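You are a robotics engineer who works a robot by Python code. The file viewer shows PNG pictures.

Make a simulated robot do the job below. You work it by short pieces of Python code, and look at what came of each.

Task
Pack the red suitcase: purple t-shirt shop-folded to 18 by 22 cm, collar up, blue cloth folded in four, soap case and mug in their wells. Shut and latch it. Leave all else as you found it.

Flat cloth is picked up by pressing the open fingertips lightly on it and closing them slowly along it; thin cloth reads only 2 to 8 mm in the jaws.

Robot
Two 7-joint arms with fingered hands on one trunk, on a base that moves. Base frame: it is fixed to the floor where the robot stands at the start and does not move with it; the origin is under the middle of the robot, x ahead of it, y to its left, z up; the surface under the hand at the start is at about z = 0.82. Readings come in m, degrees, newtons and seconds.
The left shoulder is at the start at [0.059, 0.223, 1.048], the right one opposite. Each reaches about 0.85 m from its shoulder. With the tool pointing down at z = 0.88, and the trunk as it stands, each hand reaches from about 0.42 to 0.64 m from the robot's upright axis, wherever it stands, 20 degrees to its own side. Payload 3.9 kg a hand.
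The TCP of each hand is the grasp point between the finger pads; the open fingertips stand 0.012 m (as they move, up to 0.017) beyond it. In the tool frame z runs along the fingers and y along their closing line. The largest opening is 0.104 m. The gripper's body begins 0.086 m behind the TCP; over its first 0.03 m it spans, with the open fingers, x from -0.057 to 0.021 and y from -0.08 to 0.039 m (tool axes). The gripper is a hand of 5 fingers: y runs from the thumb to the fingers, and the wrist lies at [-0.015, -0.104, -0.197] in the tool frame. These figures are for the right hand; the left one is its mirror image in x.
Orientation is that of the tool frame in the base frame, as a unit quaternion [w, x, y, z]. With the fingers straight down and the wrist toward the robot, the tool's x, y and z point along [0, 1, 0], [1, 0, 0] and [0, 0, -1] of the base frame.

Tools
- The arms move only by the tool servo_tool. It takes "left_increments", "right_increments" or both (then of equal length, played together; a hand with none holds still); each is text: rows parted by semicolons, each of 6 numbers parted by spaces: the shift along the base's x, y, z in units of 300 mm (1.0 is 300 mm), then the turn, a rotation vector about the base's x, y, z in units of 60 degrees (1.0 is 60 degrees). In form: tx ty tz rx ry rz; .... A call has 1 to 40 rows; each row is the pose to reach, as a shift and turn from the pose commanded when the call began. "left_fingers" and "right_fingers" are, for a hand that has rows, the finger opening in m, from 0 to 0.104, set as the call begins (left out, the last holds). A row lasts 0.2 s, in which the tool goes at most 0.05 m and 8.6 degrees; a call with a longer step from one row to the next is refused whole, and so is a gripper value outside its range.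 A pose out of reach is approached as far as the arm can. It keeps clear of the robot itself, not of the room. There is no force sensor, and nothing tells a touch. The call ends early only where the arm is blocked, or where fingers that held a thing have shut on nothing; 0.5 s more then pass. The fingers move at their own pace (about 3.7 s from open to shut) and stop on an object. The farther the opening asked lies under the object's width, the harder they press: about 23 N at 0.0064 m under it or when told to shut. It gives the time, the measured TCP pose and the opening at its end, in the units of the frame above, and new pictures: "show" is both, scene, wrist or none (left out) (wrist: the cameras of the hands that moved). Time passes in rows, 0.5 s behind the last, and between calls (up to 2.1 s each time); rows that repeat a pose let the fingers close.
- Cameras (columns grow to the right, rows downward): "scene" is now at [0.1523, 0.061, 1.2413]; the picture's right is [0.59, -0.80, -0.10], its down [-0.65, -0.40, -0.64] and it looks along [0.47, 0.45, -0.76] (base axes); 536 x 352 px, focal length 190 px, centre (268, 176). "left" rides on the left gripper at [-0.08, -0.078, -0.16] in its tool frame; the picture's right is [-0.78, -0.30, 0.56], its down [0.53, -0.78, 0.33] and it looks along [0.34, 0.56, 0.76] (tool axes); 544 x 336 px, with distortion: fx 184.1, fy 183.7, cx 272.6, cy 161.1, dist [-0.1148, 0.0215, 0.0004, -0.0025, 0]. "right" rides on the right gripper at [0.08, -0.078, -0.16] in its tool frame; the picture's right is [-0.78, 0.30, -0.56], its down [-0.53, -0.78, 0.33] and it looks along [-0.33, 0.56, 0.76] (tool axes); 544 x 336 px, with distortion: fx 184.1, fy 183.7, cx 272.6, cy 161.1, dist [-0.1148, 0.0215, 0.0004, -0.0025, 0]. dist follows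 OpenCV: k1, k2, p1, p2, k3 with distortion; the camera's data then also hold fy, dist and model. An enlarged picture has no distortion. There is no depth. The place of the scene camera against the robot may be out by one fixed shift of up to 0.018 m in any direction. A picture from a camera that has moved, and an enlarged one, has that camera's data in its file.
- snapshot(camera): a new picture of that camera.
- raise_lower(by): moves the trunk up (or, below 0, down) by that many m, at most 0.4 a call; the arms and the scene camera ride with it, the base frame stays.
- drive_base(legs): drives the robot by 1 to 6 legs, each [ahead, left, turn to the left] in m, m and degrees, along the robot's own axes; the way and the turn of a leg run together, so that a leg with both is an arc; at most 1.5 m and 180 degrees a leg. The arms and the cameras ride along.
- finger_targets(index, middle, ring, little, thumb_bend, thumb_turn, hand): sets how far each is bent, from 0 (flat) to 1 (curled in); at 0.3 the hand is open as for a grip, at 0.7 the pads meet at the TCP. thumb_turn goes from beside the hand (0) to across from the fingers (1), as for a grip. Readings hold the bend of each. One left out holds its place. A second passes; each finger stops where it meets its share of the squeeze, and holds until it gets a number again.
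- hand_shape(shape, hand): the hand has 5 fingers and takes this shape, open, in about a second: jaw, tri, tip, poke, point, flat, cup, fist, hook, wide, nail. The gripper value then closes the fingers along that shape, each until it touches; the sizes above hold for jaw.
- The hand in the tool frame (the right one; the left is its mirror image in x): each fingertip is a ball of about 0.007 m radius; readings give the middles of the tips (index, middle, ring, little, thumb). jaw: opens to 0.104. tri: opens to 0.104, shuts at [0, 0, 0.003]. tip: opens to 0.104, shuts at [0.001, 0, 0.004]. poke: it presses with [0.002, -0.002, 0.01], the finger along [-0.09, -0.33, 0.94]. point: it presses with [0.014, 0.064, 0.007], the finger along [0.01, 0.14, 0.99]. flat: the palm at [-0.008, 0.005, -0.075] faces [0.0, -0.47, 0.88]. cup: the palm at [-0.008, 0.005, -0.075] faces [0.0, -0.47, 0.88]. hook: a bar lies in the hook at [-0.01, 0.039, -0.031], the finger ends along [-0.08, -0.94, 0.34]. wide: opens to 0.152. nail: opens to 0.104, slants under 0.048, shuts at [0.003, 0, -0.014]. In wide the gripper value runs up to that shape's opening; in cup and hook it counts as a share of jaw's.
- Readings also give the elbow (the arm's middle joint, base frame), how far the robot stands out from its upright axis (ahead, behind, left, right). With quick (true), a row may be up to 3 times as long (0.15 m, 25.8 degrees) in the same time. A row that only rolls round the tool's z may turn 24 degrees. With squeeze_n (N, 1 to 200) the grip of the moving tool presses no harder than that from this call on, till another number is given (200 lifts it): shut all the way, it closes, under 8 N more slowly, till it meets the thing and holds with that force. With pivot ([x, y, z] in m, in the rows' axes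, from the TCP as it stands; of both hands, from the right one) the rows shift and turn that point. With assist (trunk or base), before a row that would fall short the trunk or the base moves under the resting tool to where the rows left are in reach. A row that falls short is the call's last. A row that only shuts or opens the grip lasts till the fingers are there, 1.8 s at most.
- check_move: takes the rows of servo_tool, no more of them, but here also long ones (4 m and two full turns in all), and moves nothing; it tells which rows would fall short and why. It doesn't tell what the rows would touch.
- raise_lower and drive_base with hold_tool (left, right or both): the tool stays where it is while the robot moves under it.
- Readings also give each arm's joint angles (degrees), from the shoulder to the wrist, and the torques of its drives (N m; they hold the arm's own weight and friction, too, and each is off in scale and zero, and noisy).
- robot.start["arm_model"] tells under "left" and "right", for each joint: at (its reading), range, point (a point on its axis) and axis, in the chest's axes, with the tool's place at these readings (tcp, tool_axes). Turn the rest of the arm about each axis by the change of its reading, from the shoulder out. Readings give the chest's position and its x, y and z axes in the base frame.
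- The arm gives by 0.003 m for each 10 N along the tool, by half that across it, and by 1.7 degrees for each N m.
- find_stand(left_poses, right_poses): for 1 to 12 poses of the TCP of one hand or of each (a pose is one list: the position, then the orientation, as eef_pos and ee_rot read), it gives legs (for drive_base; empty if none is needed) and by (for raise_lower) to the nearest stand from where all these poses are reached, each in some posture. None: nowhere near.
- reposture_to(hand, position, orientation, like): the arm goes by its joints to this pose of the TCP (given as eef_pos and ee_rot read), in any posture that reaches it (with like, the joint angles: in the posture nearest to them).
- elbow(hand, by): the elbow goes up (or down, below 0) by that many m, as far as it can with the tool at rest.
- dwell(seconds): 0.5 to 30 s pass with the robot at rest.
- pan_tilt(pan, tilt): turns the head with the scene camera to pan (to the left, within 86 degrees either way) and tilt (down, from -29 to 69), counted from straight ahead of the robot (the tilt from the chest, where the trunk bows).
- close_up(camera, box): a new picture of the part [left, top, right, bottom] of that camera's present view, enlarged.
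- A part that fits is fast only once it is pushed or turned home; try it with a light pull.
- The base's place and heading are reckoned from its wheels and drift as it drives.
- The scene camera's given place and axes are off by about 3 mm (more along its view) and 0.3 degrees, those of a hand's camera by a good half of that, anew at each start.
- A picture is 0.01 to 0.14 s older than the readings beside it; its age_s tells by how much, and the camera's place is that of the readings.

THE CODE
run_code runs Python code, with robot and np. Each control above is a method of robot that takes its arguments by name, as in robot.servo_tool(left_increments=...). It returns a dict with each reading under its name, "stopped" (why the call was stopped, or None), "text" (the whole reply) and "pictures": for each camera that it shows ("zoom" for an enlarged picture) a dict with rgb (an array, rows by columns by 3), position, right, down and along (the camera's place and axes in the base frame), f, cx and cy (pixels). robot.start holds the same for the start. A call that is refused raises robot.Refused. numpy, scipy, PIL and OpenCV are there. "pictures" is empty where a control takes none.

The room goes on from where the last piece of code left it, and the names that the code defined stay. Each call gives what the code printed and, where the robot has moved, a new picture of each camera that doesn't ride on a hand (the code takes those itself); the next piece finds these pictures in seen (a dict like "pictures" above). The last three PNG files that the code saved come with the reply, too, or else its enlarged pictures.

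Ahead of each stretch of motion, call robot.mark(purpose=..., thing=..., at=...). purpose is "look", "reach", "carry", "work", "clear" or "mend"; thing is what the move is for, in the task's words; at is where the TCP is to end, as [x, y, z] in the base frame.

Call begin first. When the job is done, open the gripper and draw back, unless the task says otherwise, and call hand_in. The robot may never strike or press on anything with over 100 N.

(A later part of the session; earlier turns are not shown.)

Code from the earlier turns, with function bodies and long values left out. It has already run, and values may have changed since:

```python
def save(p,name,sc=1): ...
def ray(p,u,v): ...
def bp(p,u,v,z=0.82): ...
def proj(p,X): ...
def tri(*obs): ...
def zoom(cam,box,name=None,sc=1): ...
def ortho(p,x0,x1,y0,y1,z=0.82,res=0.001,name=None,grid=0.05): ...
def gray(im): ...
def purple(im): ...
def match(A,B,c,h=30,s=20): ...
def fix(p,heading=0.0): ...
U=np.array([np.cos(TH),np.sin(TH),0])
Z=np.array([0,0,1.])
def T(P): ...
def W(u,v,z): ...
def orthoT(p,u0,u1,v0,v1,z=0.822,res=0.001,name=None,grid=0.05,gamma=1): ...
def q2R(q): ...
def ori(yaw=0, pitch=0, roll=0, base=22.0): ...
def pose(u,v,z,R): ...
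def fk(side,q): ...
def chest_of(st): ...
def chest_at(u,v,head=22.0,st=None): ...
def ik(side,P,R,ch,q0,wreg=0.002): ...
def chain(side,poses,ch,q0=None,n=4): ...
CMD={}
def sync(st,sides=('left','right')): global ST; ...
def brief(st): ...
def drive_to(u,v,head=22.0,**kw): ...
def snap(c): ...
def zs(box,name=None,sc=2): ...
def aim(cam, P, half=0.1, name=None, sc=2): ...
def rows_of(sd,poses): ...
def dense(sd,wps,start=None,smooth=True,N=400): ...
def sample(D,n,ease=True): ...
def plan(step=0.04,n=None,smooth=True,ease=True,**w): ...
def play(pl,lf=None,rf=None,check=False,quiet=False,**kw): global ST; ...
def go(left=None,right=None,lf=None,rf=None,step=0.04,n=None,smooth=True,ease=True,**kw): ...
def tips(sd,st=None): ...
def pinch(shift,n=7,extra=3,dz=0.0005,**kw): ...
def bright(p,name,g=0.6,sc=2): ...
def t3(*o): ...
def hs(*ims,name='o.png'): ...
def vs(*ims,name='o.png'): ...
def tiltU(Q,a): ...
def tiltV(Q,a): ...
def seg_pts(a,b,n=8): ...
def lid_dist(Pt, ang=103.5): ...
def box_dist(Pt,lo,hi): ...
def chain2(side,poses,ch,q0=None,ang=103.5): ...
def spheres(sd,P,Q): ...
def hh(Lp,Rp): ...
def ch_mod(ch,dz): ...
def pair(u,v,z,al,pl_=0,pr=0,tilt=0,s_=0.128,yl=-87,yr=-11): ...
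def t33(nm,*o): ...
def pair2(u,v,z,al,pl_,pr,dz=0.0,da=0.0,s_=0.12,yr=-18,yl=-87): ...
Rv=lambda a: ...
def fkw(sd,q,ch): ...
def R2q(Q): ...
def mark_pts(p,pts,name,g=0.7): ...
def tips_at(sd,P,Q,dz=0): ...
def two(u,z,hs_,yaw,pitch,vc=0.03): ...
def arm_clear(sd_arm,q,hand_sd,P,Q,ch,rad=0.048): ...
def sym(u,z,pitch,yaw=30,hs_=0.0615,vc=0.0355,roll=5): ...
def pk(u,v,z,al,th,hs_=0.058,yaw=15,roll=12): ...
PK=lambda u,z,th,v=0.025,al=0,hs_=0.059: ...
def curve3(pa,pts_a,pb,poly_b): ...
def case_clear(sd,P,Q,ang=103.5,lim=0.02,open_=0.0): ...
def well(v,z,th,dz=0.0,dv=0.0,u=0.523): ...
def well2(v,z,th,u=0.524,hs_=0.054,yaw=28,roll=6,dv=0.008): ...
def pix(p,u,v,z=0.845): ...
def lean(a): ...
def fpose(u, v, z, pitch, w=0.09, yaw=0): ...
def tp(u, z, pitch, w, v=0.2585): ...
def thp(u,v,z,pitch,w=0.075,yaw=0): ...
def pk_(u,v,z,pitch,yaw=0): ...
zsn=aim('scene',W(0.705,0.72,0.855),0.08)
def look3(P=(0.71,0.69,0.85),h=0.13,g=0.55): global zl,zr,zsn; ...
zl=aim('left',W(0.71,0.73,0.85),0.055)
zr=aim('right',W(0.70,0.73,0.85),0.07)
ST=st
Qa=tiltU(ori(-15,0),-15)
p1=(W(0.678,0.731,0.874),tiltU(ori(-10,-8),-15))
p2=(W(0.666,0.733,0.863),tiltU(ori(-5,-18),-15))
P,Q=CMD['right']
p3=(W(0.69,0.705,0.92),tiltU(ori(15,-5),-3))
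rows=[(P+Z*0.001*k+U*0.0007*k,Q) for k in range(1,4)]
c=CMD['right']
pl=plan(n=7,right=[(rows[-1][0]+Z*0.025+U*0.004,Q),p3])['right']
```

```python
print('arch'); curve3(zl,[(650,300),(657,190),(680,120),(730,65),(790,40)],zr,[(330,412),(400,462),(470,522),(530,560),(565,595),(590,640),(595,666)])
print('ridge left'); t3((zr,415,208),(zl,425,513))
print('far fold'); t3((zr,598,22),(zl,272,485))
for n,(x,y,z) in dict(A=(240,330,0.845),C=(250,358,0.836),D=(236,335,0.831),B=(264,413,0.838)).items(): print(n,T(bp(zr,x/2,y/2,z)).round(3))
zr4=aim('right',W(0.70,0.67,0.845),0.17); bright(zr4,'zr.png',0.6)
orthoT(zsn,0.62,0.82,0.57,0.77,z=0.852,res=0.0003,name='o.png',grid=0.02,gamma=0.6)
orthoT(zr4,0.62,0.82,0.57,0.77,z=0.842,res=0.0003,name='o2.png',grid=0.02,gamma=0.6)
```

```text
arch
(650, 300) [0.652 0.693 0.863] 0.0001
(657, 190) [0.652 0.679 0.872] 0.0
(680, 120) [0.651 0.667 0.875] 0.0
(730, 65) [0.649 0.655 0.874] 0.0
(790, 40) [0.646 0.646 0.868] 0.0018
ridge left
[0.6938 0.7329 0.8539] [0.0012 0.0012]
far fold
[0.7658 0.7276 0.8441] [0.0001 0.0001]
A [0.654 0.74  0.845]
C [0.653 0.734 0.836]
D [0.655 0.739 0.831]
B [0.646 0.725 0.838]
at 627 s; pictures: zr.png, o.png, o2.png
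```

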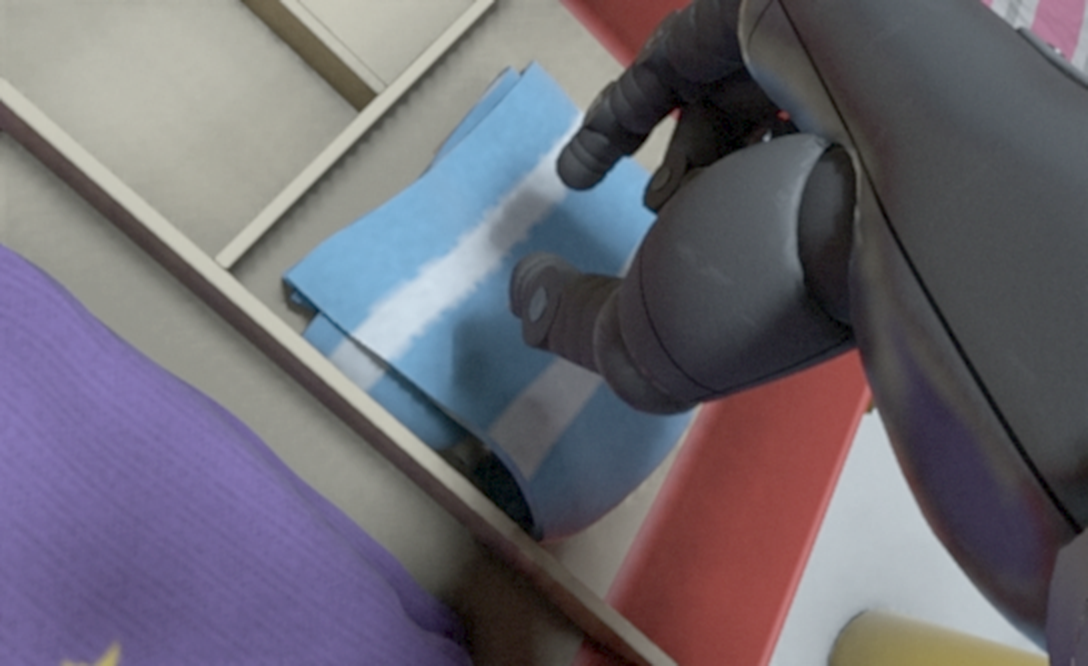

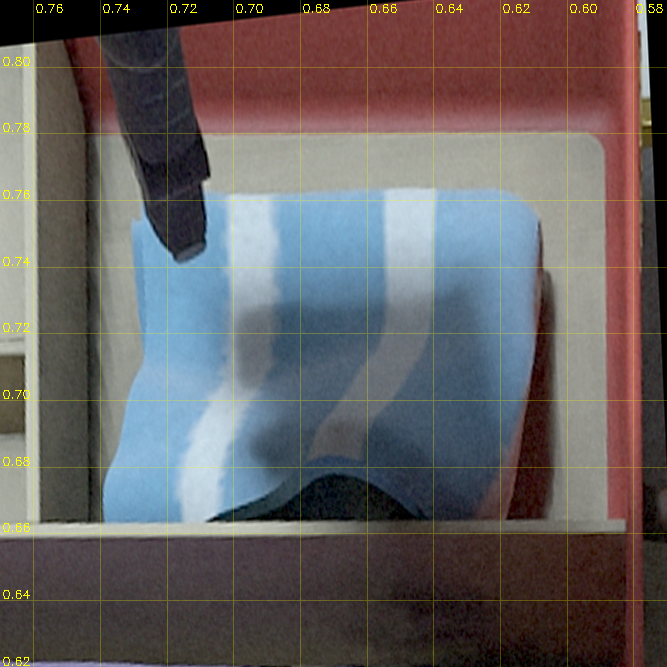

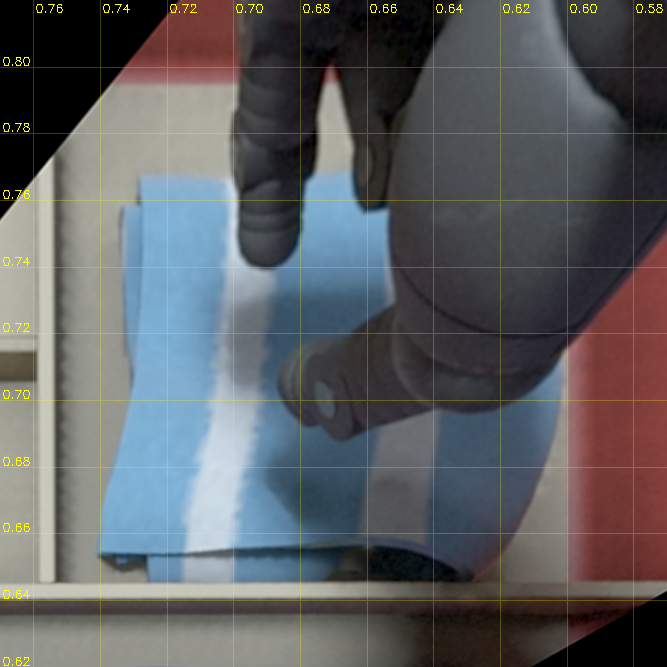

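```python
Qb=ori(20,0)
def tp(u,v,z,Q): return (W(u,v,z)-Q.apply([0,0,0.0035]),Q)
pa=tp(0.732,0.678,0.875,Qb);pb=tp(0.733,0.676,0.8445,Qb);pc=tp(0.756,0.676,0.8445,Qb);pd=tp(0.75,0.674,0.875,Qb)
print(case_clear('right',*pb,open_=0.02),case_clear('right',*pc,open_=0.02))
robot.mark(purpose='mend',thing='blue cloth, slide it off the divider',at=[float(x) for x in pc[0]])
go(None,[pa,pb],n=7,quiet=True);print(ST['right_joint torques'],tips('right')[[0,4]])
go(None,[pc],n=5)
look3((0.71,0.68,0.845),0.14,0.6)
```

```text
{'far': (0.011, 3)} {'far': (-0.012, 3)}
[18.61, 0.03, 5.69, -0.47, -0.66, 0.32, -0.23] [[0.7421 0.6789 0.8471]
 [0.7219 0.6714 0.8471]]
t 630.0 stopped None base [-0.1308, 0.5656, 41.9] T [0.0906 0.5734] chest [0.0798 0.5709 1.1478]
  left [0.2859 0.9251 0.98  ] err [-0.0946 -0.5011  0.4   ] ang 0.0 w 0.0362 elbow [-0.07  1.1   1.15] q [81.0, 92.7, -70.2, 135.8, 106.1, -59.7, -12.9]
  right [0.7557 0.6757 0.8491] err [-0.3431 -0.27    1.1   ] ang 0.2 w 0.009 elbow [0.52 0.36 1.08] q [81.2, 25.3, -87.0, 69.3, 51.2, -59.4, 54.0]
at 630 s; pictures: scene, zr.png, zs.png, zl.png
```

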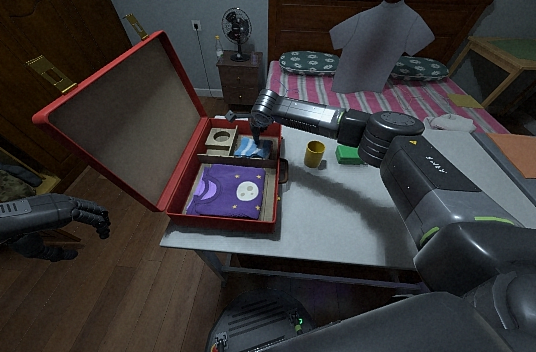

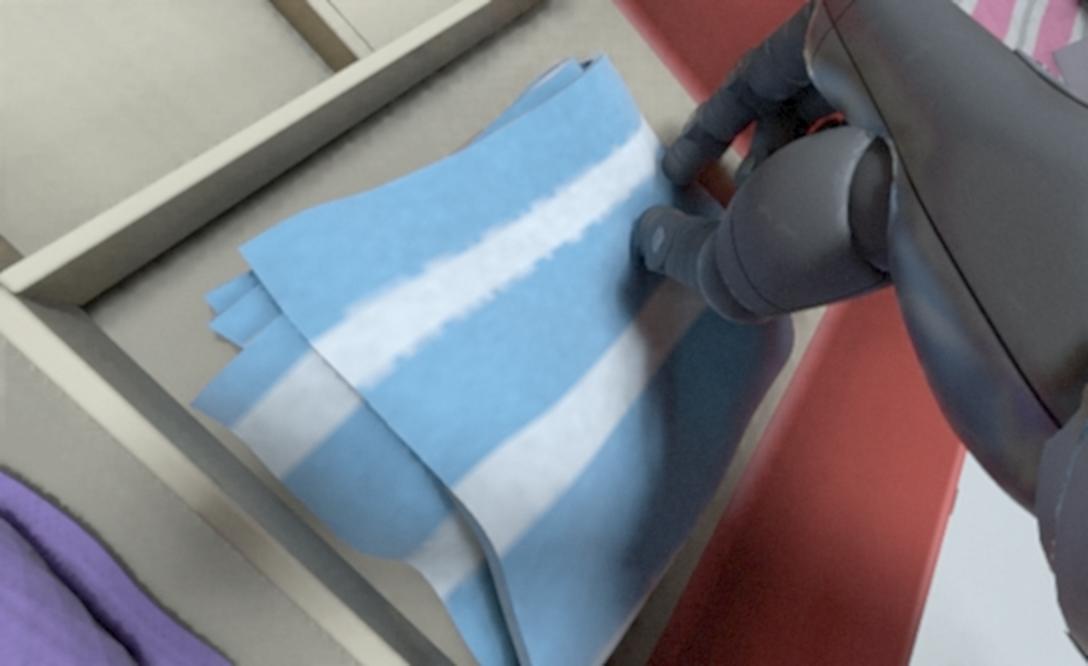

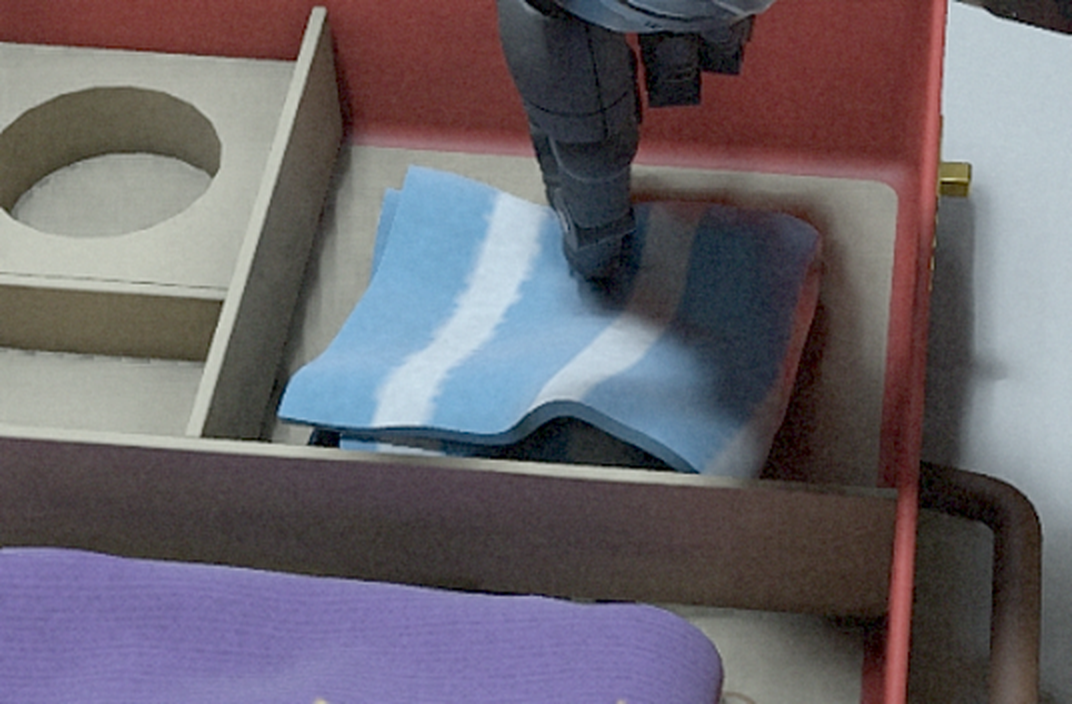

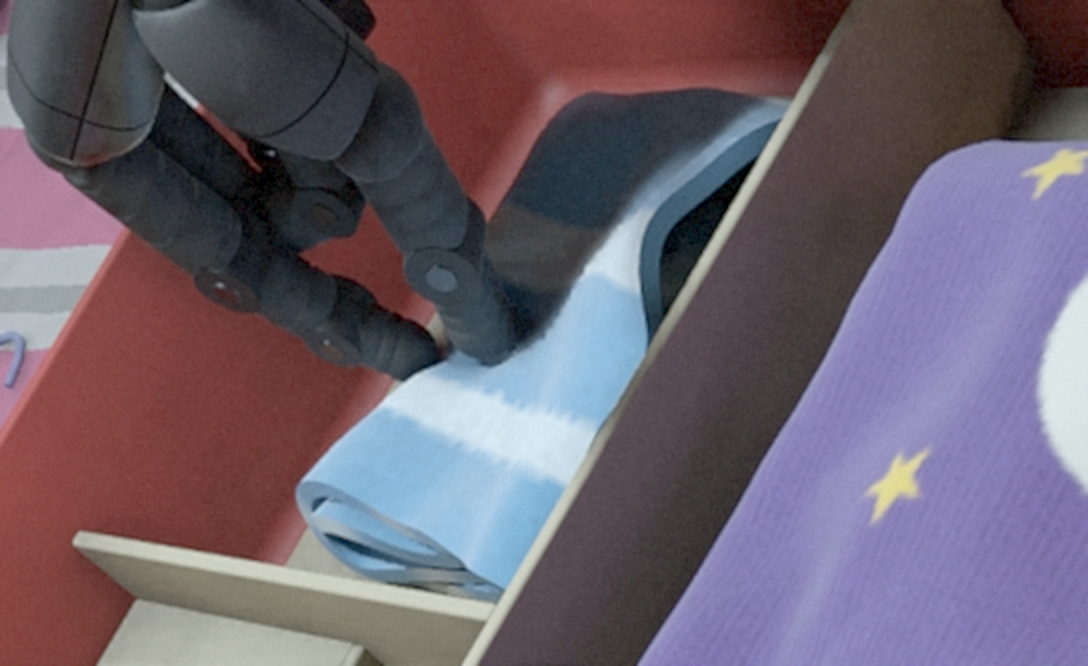

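```python
P,Q=CMD['right']
pe=tp(0.69,0.672,0.895,ori(35,0))
robot.mark(purpose='mend',thing='blue cloth, smooth the arch',at=[float(x) for x in pe[0]])
rows=[(P+Z*0.002*k,Q) for k in range(1,3)]
c=CMD['right'];CMD['right']=rows[-1];pl=plan(n=8,right=[(rows[-1][0]+Z*0.025-U*0.004,Q),pe])['right'];CMD['right']=c
play({'right':rows+pl},rf=0.022)
look3((0.71,0.68,0.845),0.15,0.6)
```

```text
t 632.5 stopped None base [-0.1308, 0.5657, 41.9] T [0.0906 0.5735] chest [0.0799 0.5707 1.148 ]
  left [0.2859 0.9249 0.98  ] err [-0.0393 -0.6312  0.4   ] ang 0.0 w 0.0362 elbow [-0.07  1.1   1.15] q [81.0, 92.7, -70.2, 135.7, 106.1, -59.7, -13.0]
  right [0.6897 0.6711 0.899 ] err [-0.2814 -0.9067  0.5   ] ang 0.3 w 0.0224 elbow [0.51 0.31 1.1 ] q [84.5, 34.5, -85.6, 89.4, 56.3, -61.7, 46.9]
at 633 s; pictures: scene, zr.png, zs.png, zl.png
```

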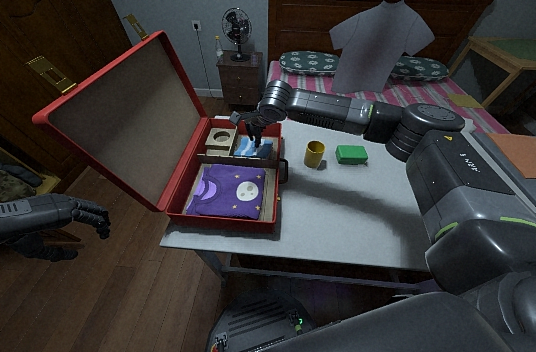

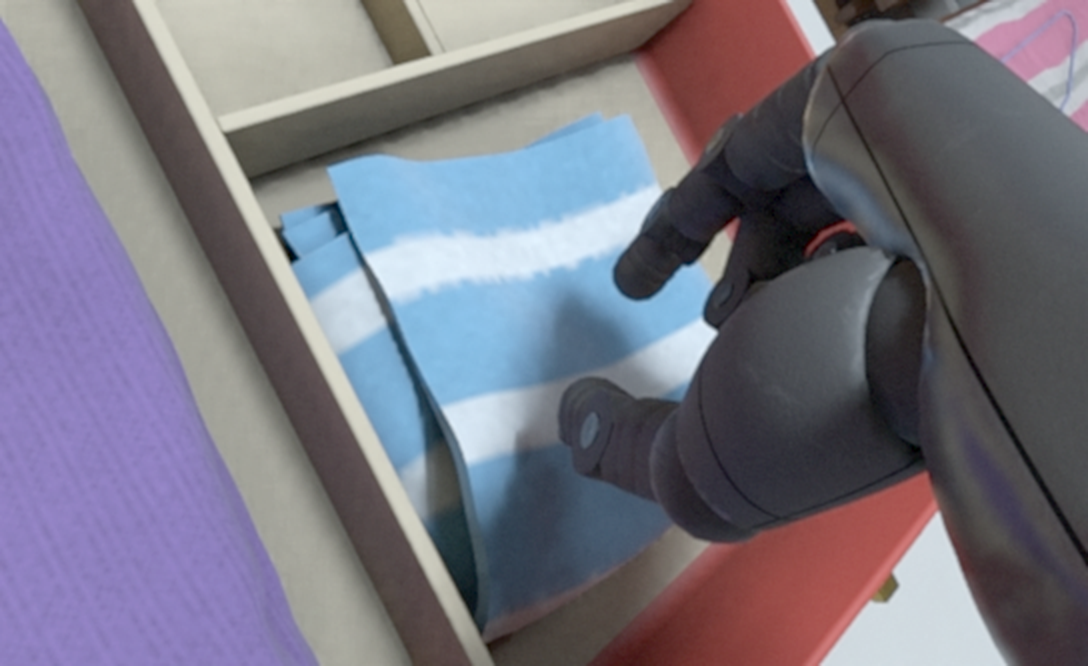

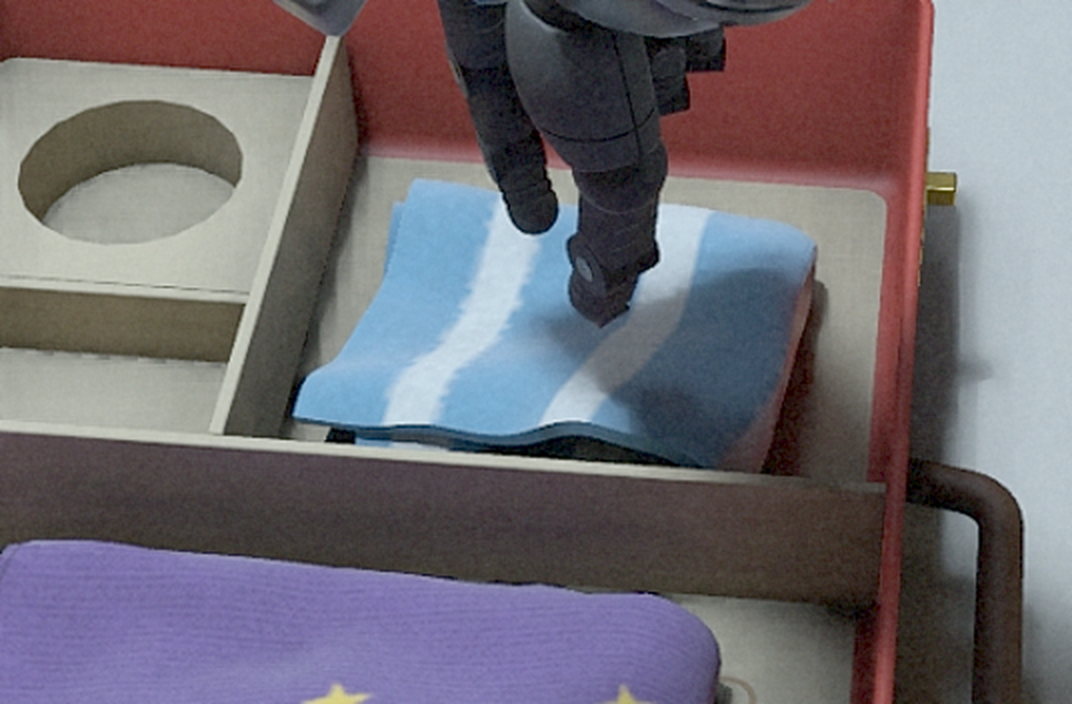

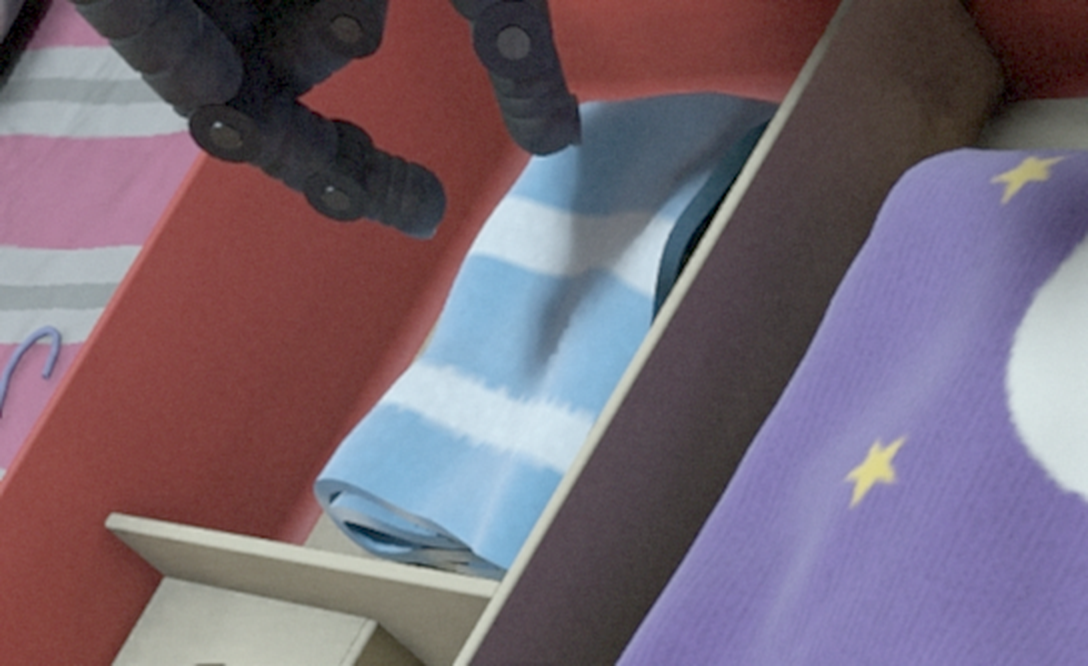

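```python
print('edge A'); curve3(zsn,[(294,416),(340,420),(386,423),(438,425),(500,434),(543,425),(590,423),(640,437),(700,457)],zr,[(327,167),(340,205),(366,257),(395,310),(420,370),(444,408),(466,465),(478,530),(487,600),(485,635)])
print('edge A left cam'); curve3(zl,[(655,290),(668,235),(690,200),(720,170),(760,125)],zr,[(395,310),(420,370),(444,408),(466,465),(478,530),(487,600),(485,635)])
print('left edge'); curve3(zl,[(316,485),(370,497),(420,515),(455,535),(480,553)],zr,[(629,115),(570,135),(500,155),(420,162),(380,155),(327,167)])
for n,(x,y,z) in dict(A=(327,167,0.848),C=(283,232,0.836),D=(280,215,0.831),B=(291,264,0.838)).items(): print(n,T(bp(zr,x/2,y/2,z)).round(3))
orthoT(zr,0.62,0.82,0.57,0.77,z=0.845,res=0.0003,name='o2.png',grid=0.02,gamma=0.6)
```

```text
edge A
(294, 416) [0.661 0.737 0.863] 0.0001
(340, 420) [0.66  0.724 0.864] 0.0001
(386, 423) [0.66  0.712 0.865] 0.0001
(438, 425) [0.659 0.699 0.866] 0.0001
(500, 434) [0.659 0.683 0.864] 0.0
(543, 425) [0.656 0.671 0.872] 0.0001
(590, 423) [0.65  0.658 0.88 ] 0.0001
(640, 437) [0.644 0.644 0.883] 0.0001
(700, 457) [0.641 0.631 0.878] 0.0021
edge A left cam
(655, 290) [0.662 0.675 0.859] 0.0001
(668, 235) [0.659 0.665 0.865] 0.0001
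(690, 200) [0.656 0.657 0.866] 0.0001
(720, 170) [0.654 0.649 0.865] 0.0
(760, 125) [0.649 0.637 0.865] 0.0001
left edge
(316, 485) [0.767 0.728 0.848] 0.0
(370, 497) [0.741 0.729 0.848] 0.0
(420, 515) [0.718 0.731 0.848] 0.0
(455, 535) [0.697 0.736 0.85 ] 0.0
(480, 553) [0.675 0.742 0.855] 0.0
A [0.668 0.745 0.848]
C [0.654 0.735 0.836]
D [0.657 0.741 0.831]
B [0.652 0.726 0.838]
at 633 s; pictures: o2.png
```

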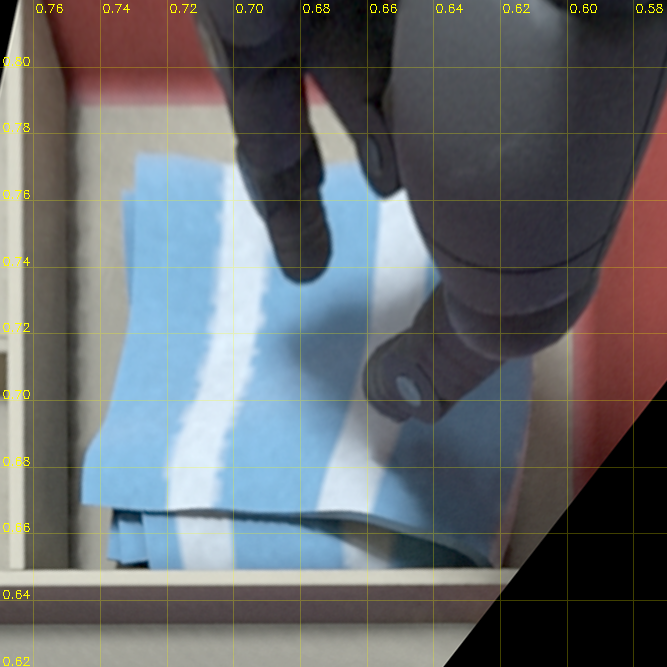

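```python
Qb=ori(25,-10)
pa=tp(0.672,0.660,0.878,Qb);pb=tp(0.670,0.652,0.853,Qb);pc=tp(0.670,0.643,0.8455,Qb);pd=tp(0.672,0.643,0.875,Qb);pe=tp(0.69,0.64,0.925,ori(35,0))
print(case_clear('right',*pc))
robot.mark(purpose='mend',thing='blue cloth, pat the arch flat',at=[float(x) for x in pc[0]])
go(None,[pa,pb,pc],rf=0.0,n=8,quiet=True)
robot.mark(purpose='clear',thing='blue cloth',at=[float(x) for x in pe[0]])
go(None,[pd,pe],n=6)
look3((0.71,0.68,0.845),0.15,0.6)
```

```text
{'front': (0.016, 1), 'div': (-0.001, 6)}
t 636.6 stopped None base [-0.1308, 0.5657, 41.9] T [0.0906 0.5735] chest [0.0798 0.5704 1.1487]
  left [0.2859 0.9247 0.98  ] err [-0.0215 -0.8541  0.4   ] ang 0.0 w 0.0362 elbow [-0.07  1.1   1.15] q [80.9, 92.7, -70.3, 135.7, 106.0, -59.6, -13.0]
  right [0.6901 0.6399 0.9292] err [ 0.1489 -0.1424  0.7   ] ang 0.4 w 0.0 elbow [0.51 0.28 1.12] q [87.0, 39.9, -84.3, 93.6, 60.1, -63.3, 44.4]
at 637 s; pictures: scene, zr.png, zs.png, zl.png
```

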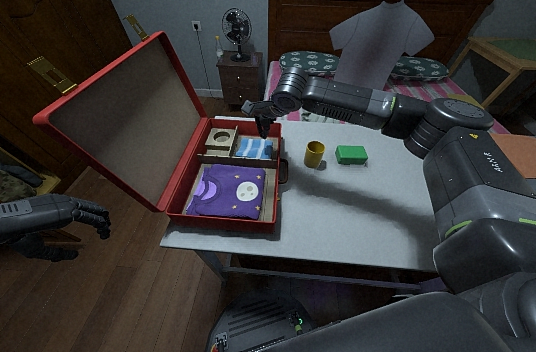

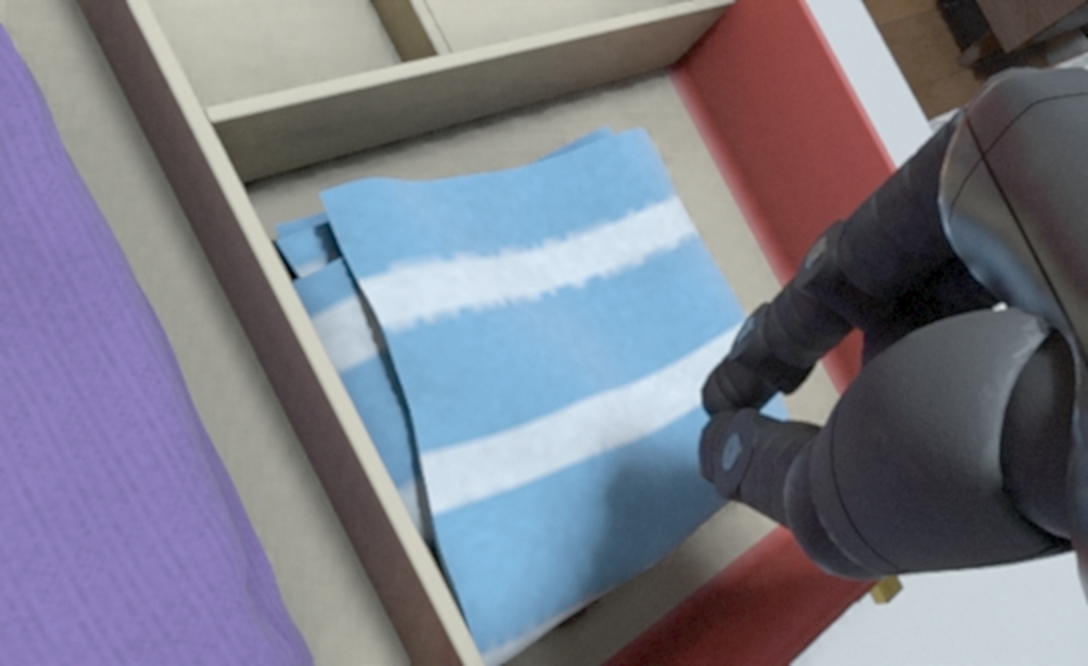

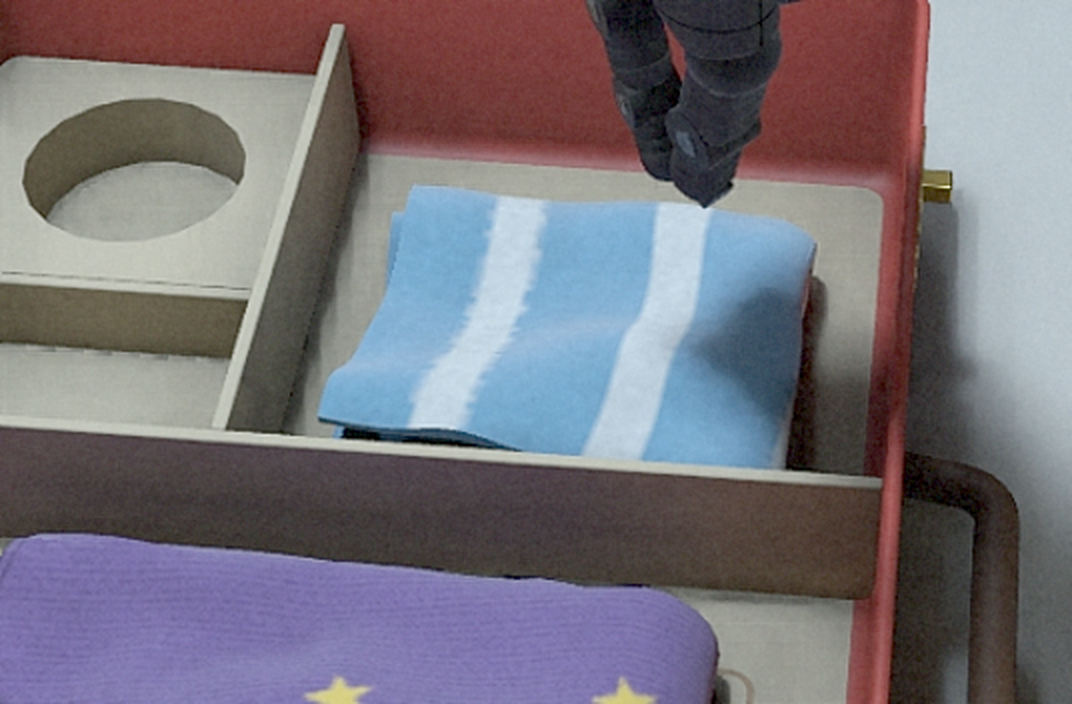

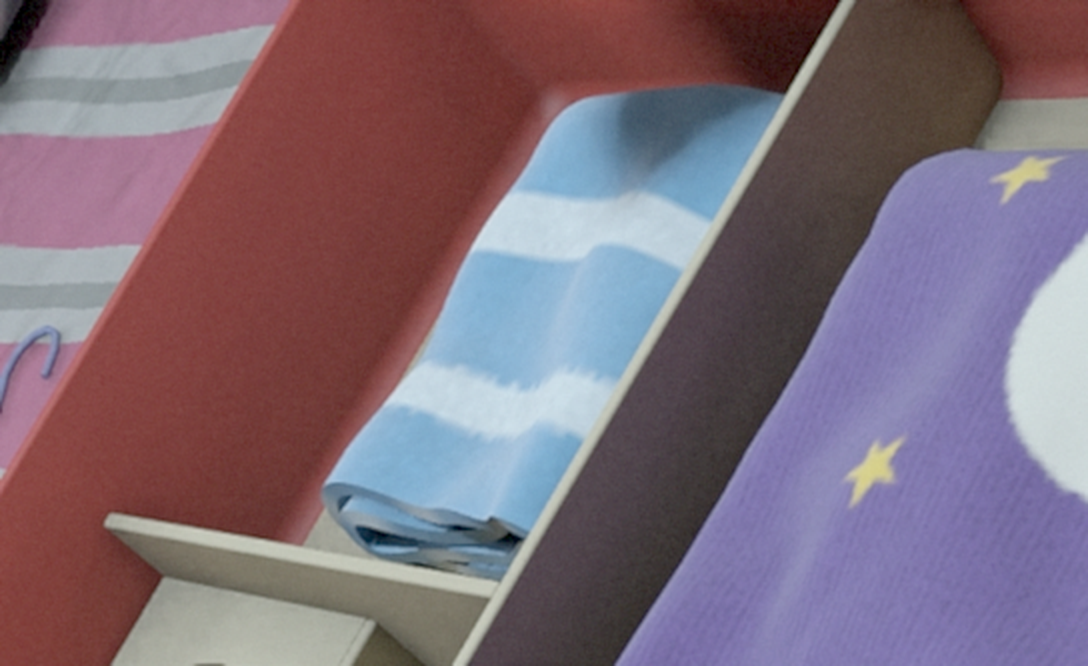

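```python
for n,(x,y,z) in dict(A=(320,192,0.852),C=(275,240,0.836),D=(278,225,0.831),B=(293,281,0.838),far=(645,127,0.846),tube=(490,660,0.845)).items(): print(n,T(bp(zr,x/2,y/2,z)).round(3))
PRw=snap('right');bright(PRw,'prw.png',0.7)
ZLo=aim('left',W(0.715,0.39,0.86),0.13);bright(ZLo,'zl.png',0.7)
ZSo=aim('scene',W(0.715,0.39,0.86),0.15);bright(ZSo,'zs.png',0.7)
```

```text
A [0.662 0.738 0.852]
C [0.652 0.734 0.836]
D [0.656 0.739 0.831]
B [0.651 0.721 0.838]
far [0.77  0.729 0.846]
tube [0.65  0.613 0.845]
at 637 s; pictures: prw.png, zl.png, zs.png
```

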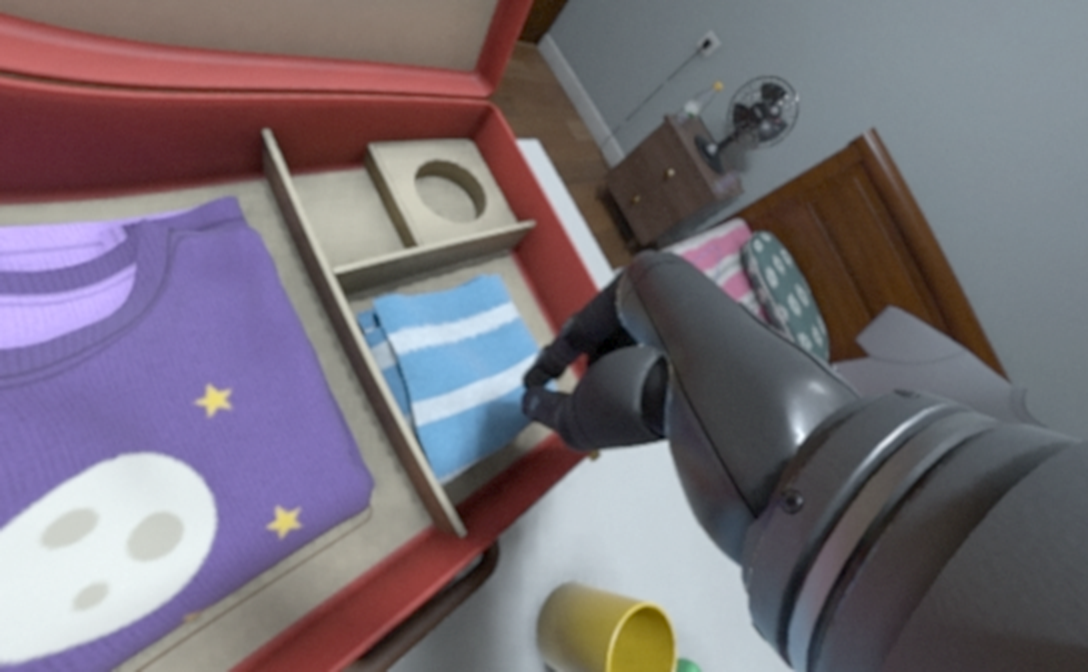

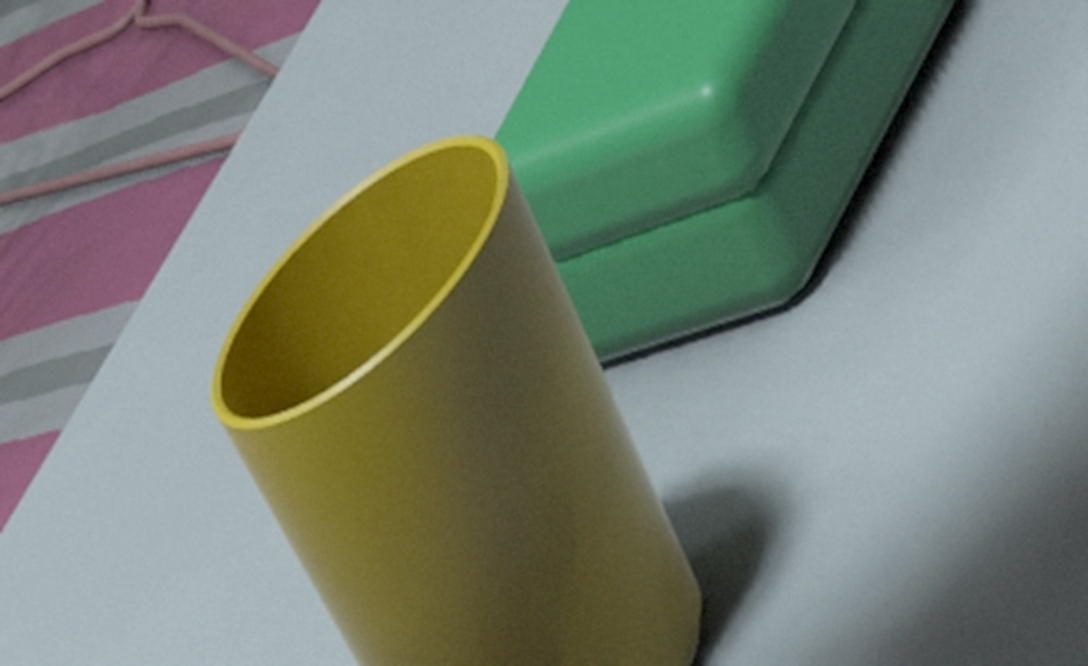

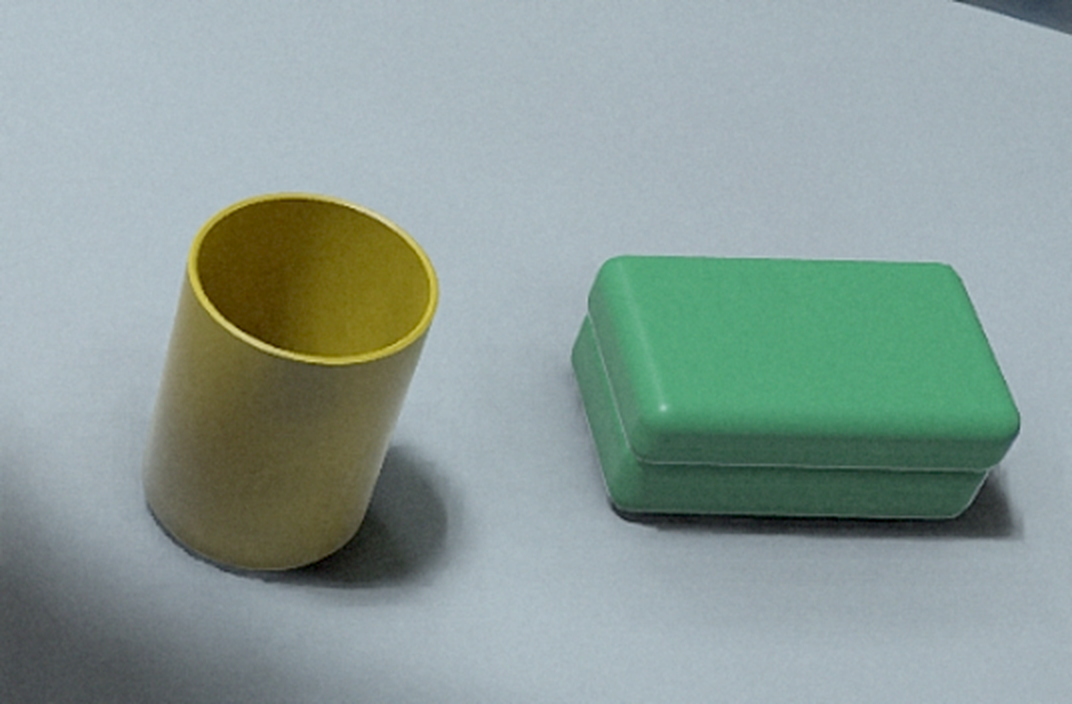

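```python
WR=aim('right',W(0.725,0.808,0.85),0.125);bright(WR,'zr.png',0.7)
WL=aim('left',W(0.725,0.808,0.86),0.11);bright(WL,'zl.png',0.7)
WS=aim('scene',W(0.725,0.808,0.86),0.12);bright(WS,'zs.png',0.7)
```

```text
at 637 s; pictures: zr.png, zl.png, zs.png
```

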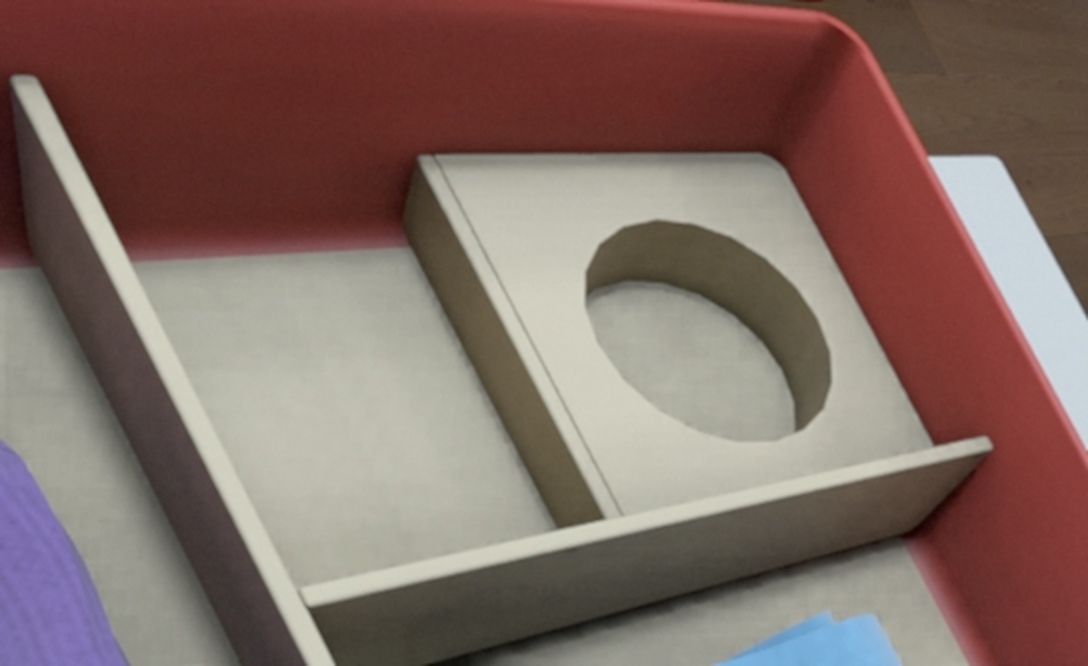

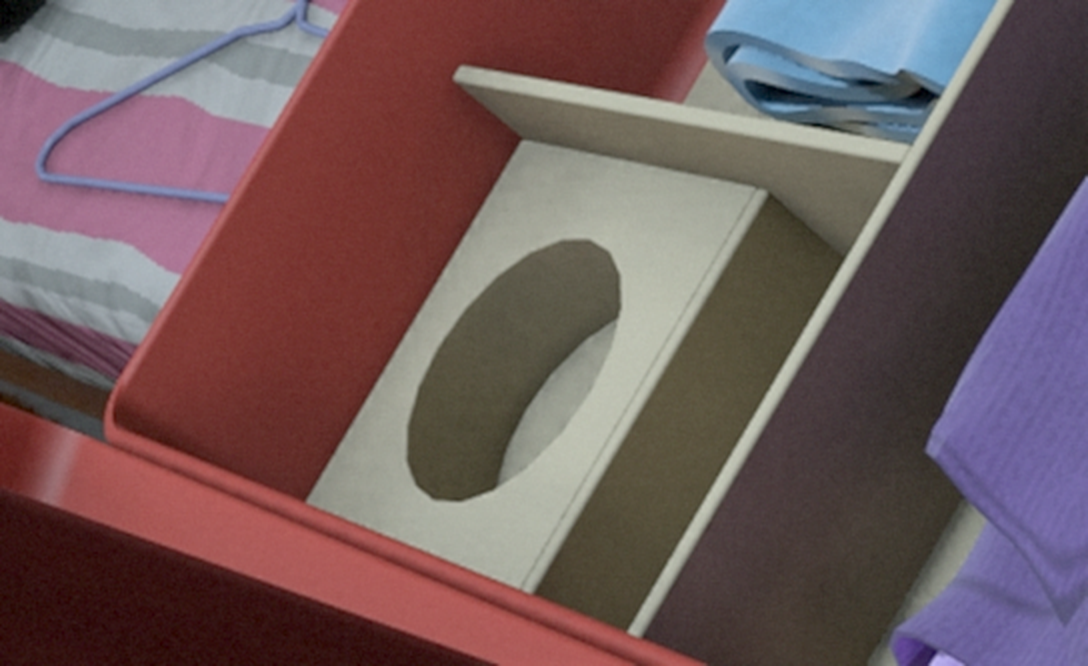

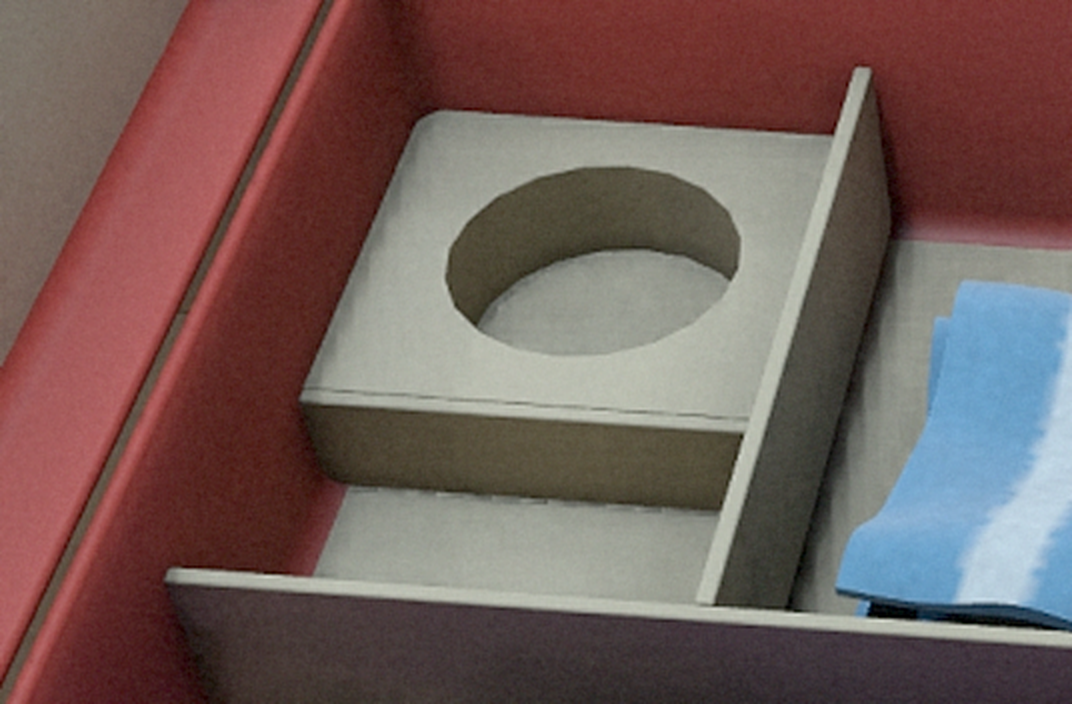

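```python
from scipy.optimize import least_squares
def circ(p,pts,z):
    X=np.array([T(bp(p,x/2,y/2,z))[:2] for x,y in pts])
    r=least_squares(lambda a:np.linalg.norm(X-a[:2],axis=1)-a[2],[*X.mean(0),0.03]);return r.x.round(4),np.abs(r.fun).max().round(4)
hR=[(586,285),(601,243),(630,224),(660,220),(725,234),(760,257),(812,316),(831,365),(826,403),(795,433),(745,441),(700,431),(640,392),(600,343)]
hL=[(590,239),(610,253),(621,290),(612,350),(585,410),(545,455),(490,492),(455,501),(432,497),(411,475),(406,435),(421,380),(460,313),(505,270),(550,244)]
hS=[(446,275),(470,218),(520,184),(600,166),(680,177),(725,205),(741,245),(725,290),(680,330),(600,354),(520,348),(465,318)]
for z in (0.849,0.852,0.855,0.858): print(z,circ(WR,hR,z),circ(WL,hL,z),circ(WS,hS,z))
print('div2 far end'); t3((WR,985,437),(WL,455,76)); t3((WR,993,447),(WL,461,66))
print('div2 near end'); t3((WR,300,589),(WL,902,162)); t3((WR,308,606),(WL,911,144))
for nm,p,pts in [('R',WR,dict(blk_bl=(419,157,0.853),blk_br=(606,518,0.853),div_back=(36,76,0.876),div_a=(300,589,0.876),blk_back=(760,153,0.853),floor_back=(300,253,0.825),floor_blk=(480,390,0.825)))]:
    for k,(x,y,z) in pts.items(): print(k,T(bp(p,x/2,y/2,z)).round(4))
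print('mug')
mS=[(189,265),(205,226),(245,199),(295,192),(350,200),(400,227),(430,262),(438,295),(425,331),(385,358),(335,366),(280,356),(225,325),(196,291)]
mL=[(212,390),(225,340),(270,275),(330,208),(400,158),(460,136),(495,139),(510,170),(500,222),(460,285),(400,350),(330,402),(270,427),(235,429)]
for z in (0.89,0.90,0.905,0.91): print(z,circ(ZSo,mS,z+0.008),circ(ZLo,mL,z))
```

```text
0.849 (array([0.7648, 0.8124, 0.0325]), np.float64(0.0008)) (array([0.7595, 0.8122, 0.0325]), np.float64(0.0014)) (array([0.769 , 0.8089, 0.0324]), np.float64(0.0003))
0.852 (array([0.7625, 0.8105, 0.0321]), np.float64(0.0008)) (array([0.7536, 0.8132, 0.0322]), np.float64(0.0014)) (array([0.7655, 0.8075, 0.0322]), np.float64(0.0003))
0.855 (array([0.7602, 0.8086, 0.0317]), np.float64(0.0008)) (array([0.7478, 0.8142, 0.0318]), np.float64(0.0014)) (array([0.762 , 0.8061, 0.032 ]), np.float64(0.0003))
0.858 (array([0.7579, 0.8067, 0.0313]), np.float64(0.0008)) (array([0.7419, 0.8151, 0.0315]), np.float64(0.0014)) (array([0.7585, 0.8047, 0.0318]), np.float64(0.0003))
div2 far end
[0.8132 0.7594 0.8674] [0.0011 0.0011]
[0.8148 0.7564 0.8668] [0.0011 0.0011]
div2 near end
[0.6419 0.7588 0.8676] [0.0006 0.0006]
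[0.6417 0.7552 0.868 ] [0.0006 0.0006]
blk_bl [0.7104 0.8606 0.853 ]
blk_br [0.7101 0.7668 0.853 ]
div_back [0.6394 0.8575 0.876 ]
div_a [0.64   0.7556 0.876 ]
blk_back [0.8044 0.8619 0.853 ]
floor_back [0.687  0.8583 0.825 ]
floor_blk [0.7111 0.8182 0.825 ]
mug
0.89 (array([0.6948, 0.4577, 0.0311]), np.float64(0.0007)) (array([0.7037, 0.4468, 0.0326]), np.float64(0.001))
0.9 (array([0.6836, 0.4606, 0.0304]), np.float64(0.0007)) (array([0.6833, 0.4649, 0.0313]), np.float64(0.0009))
0.905 (array([0.6779, 0.462 , 0.0301]), np.float64(0.0007)) (array([0.6731, 0.4739, 0.0307]), np.float64(0.0009))
0.91 (array([0.6723, 0.4635, 0.0297]), np.float64(0.0007)) (array([0.6629, 0.4829, 0.0301]), np.float64(0.0009))
at 637 s; pictures: none, as the robot has not moved
```

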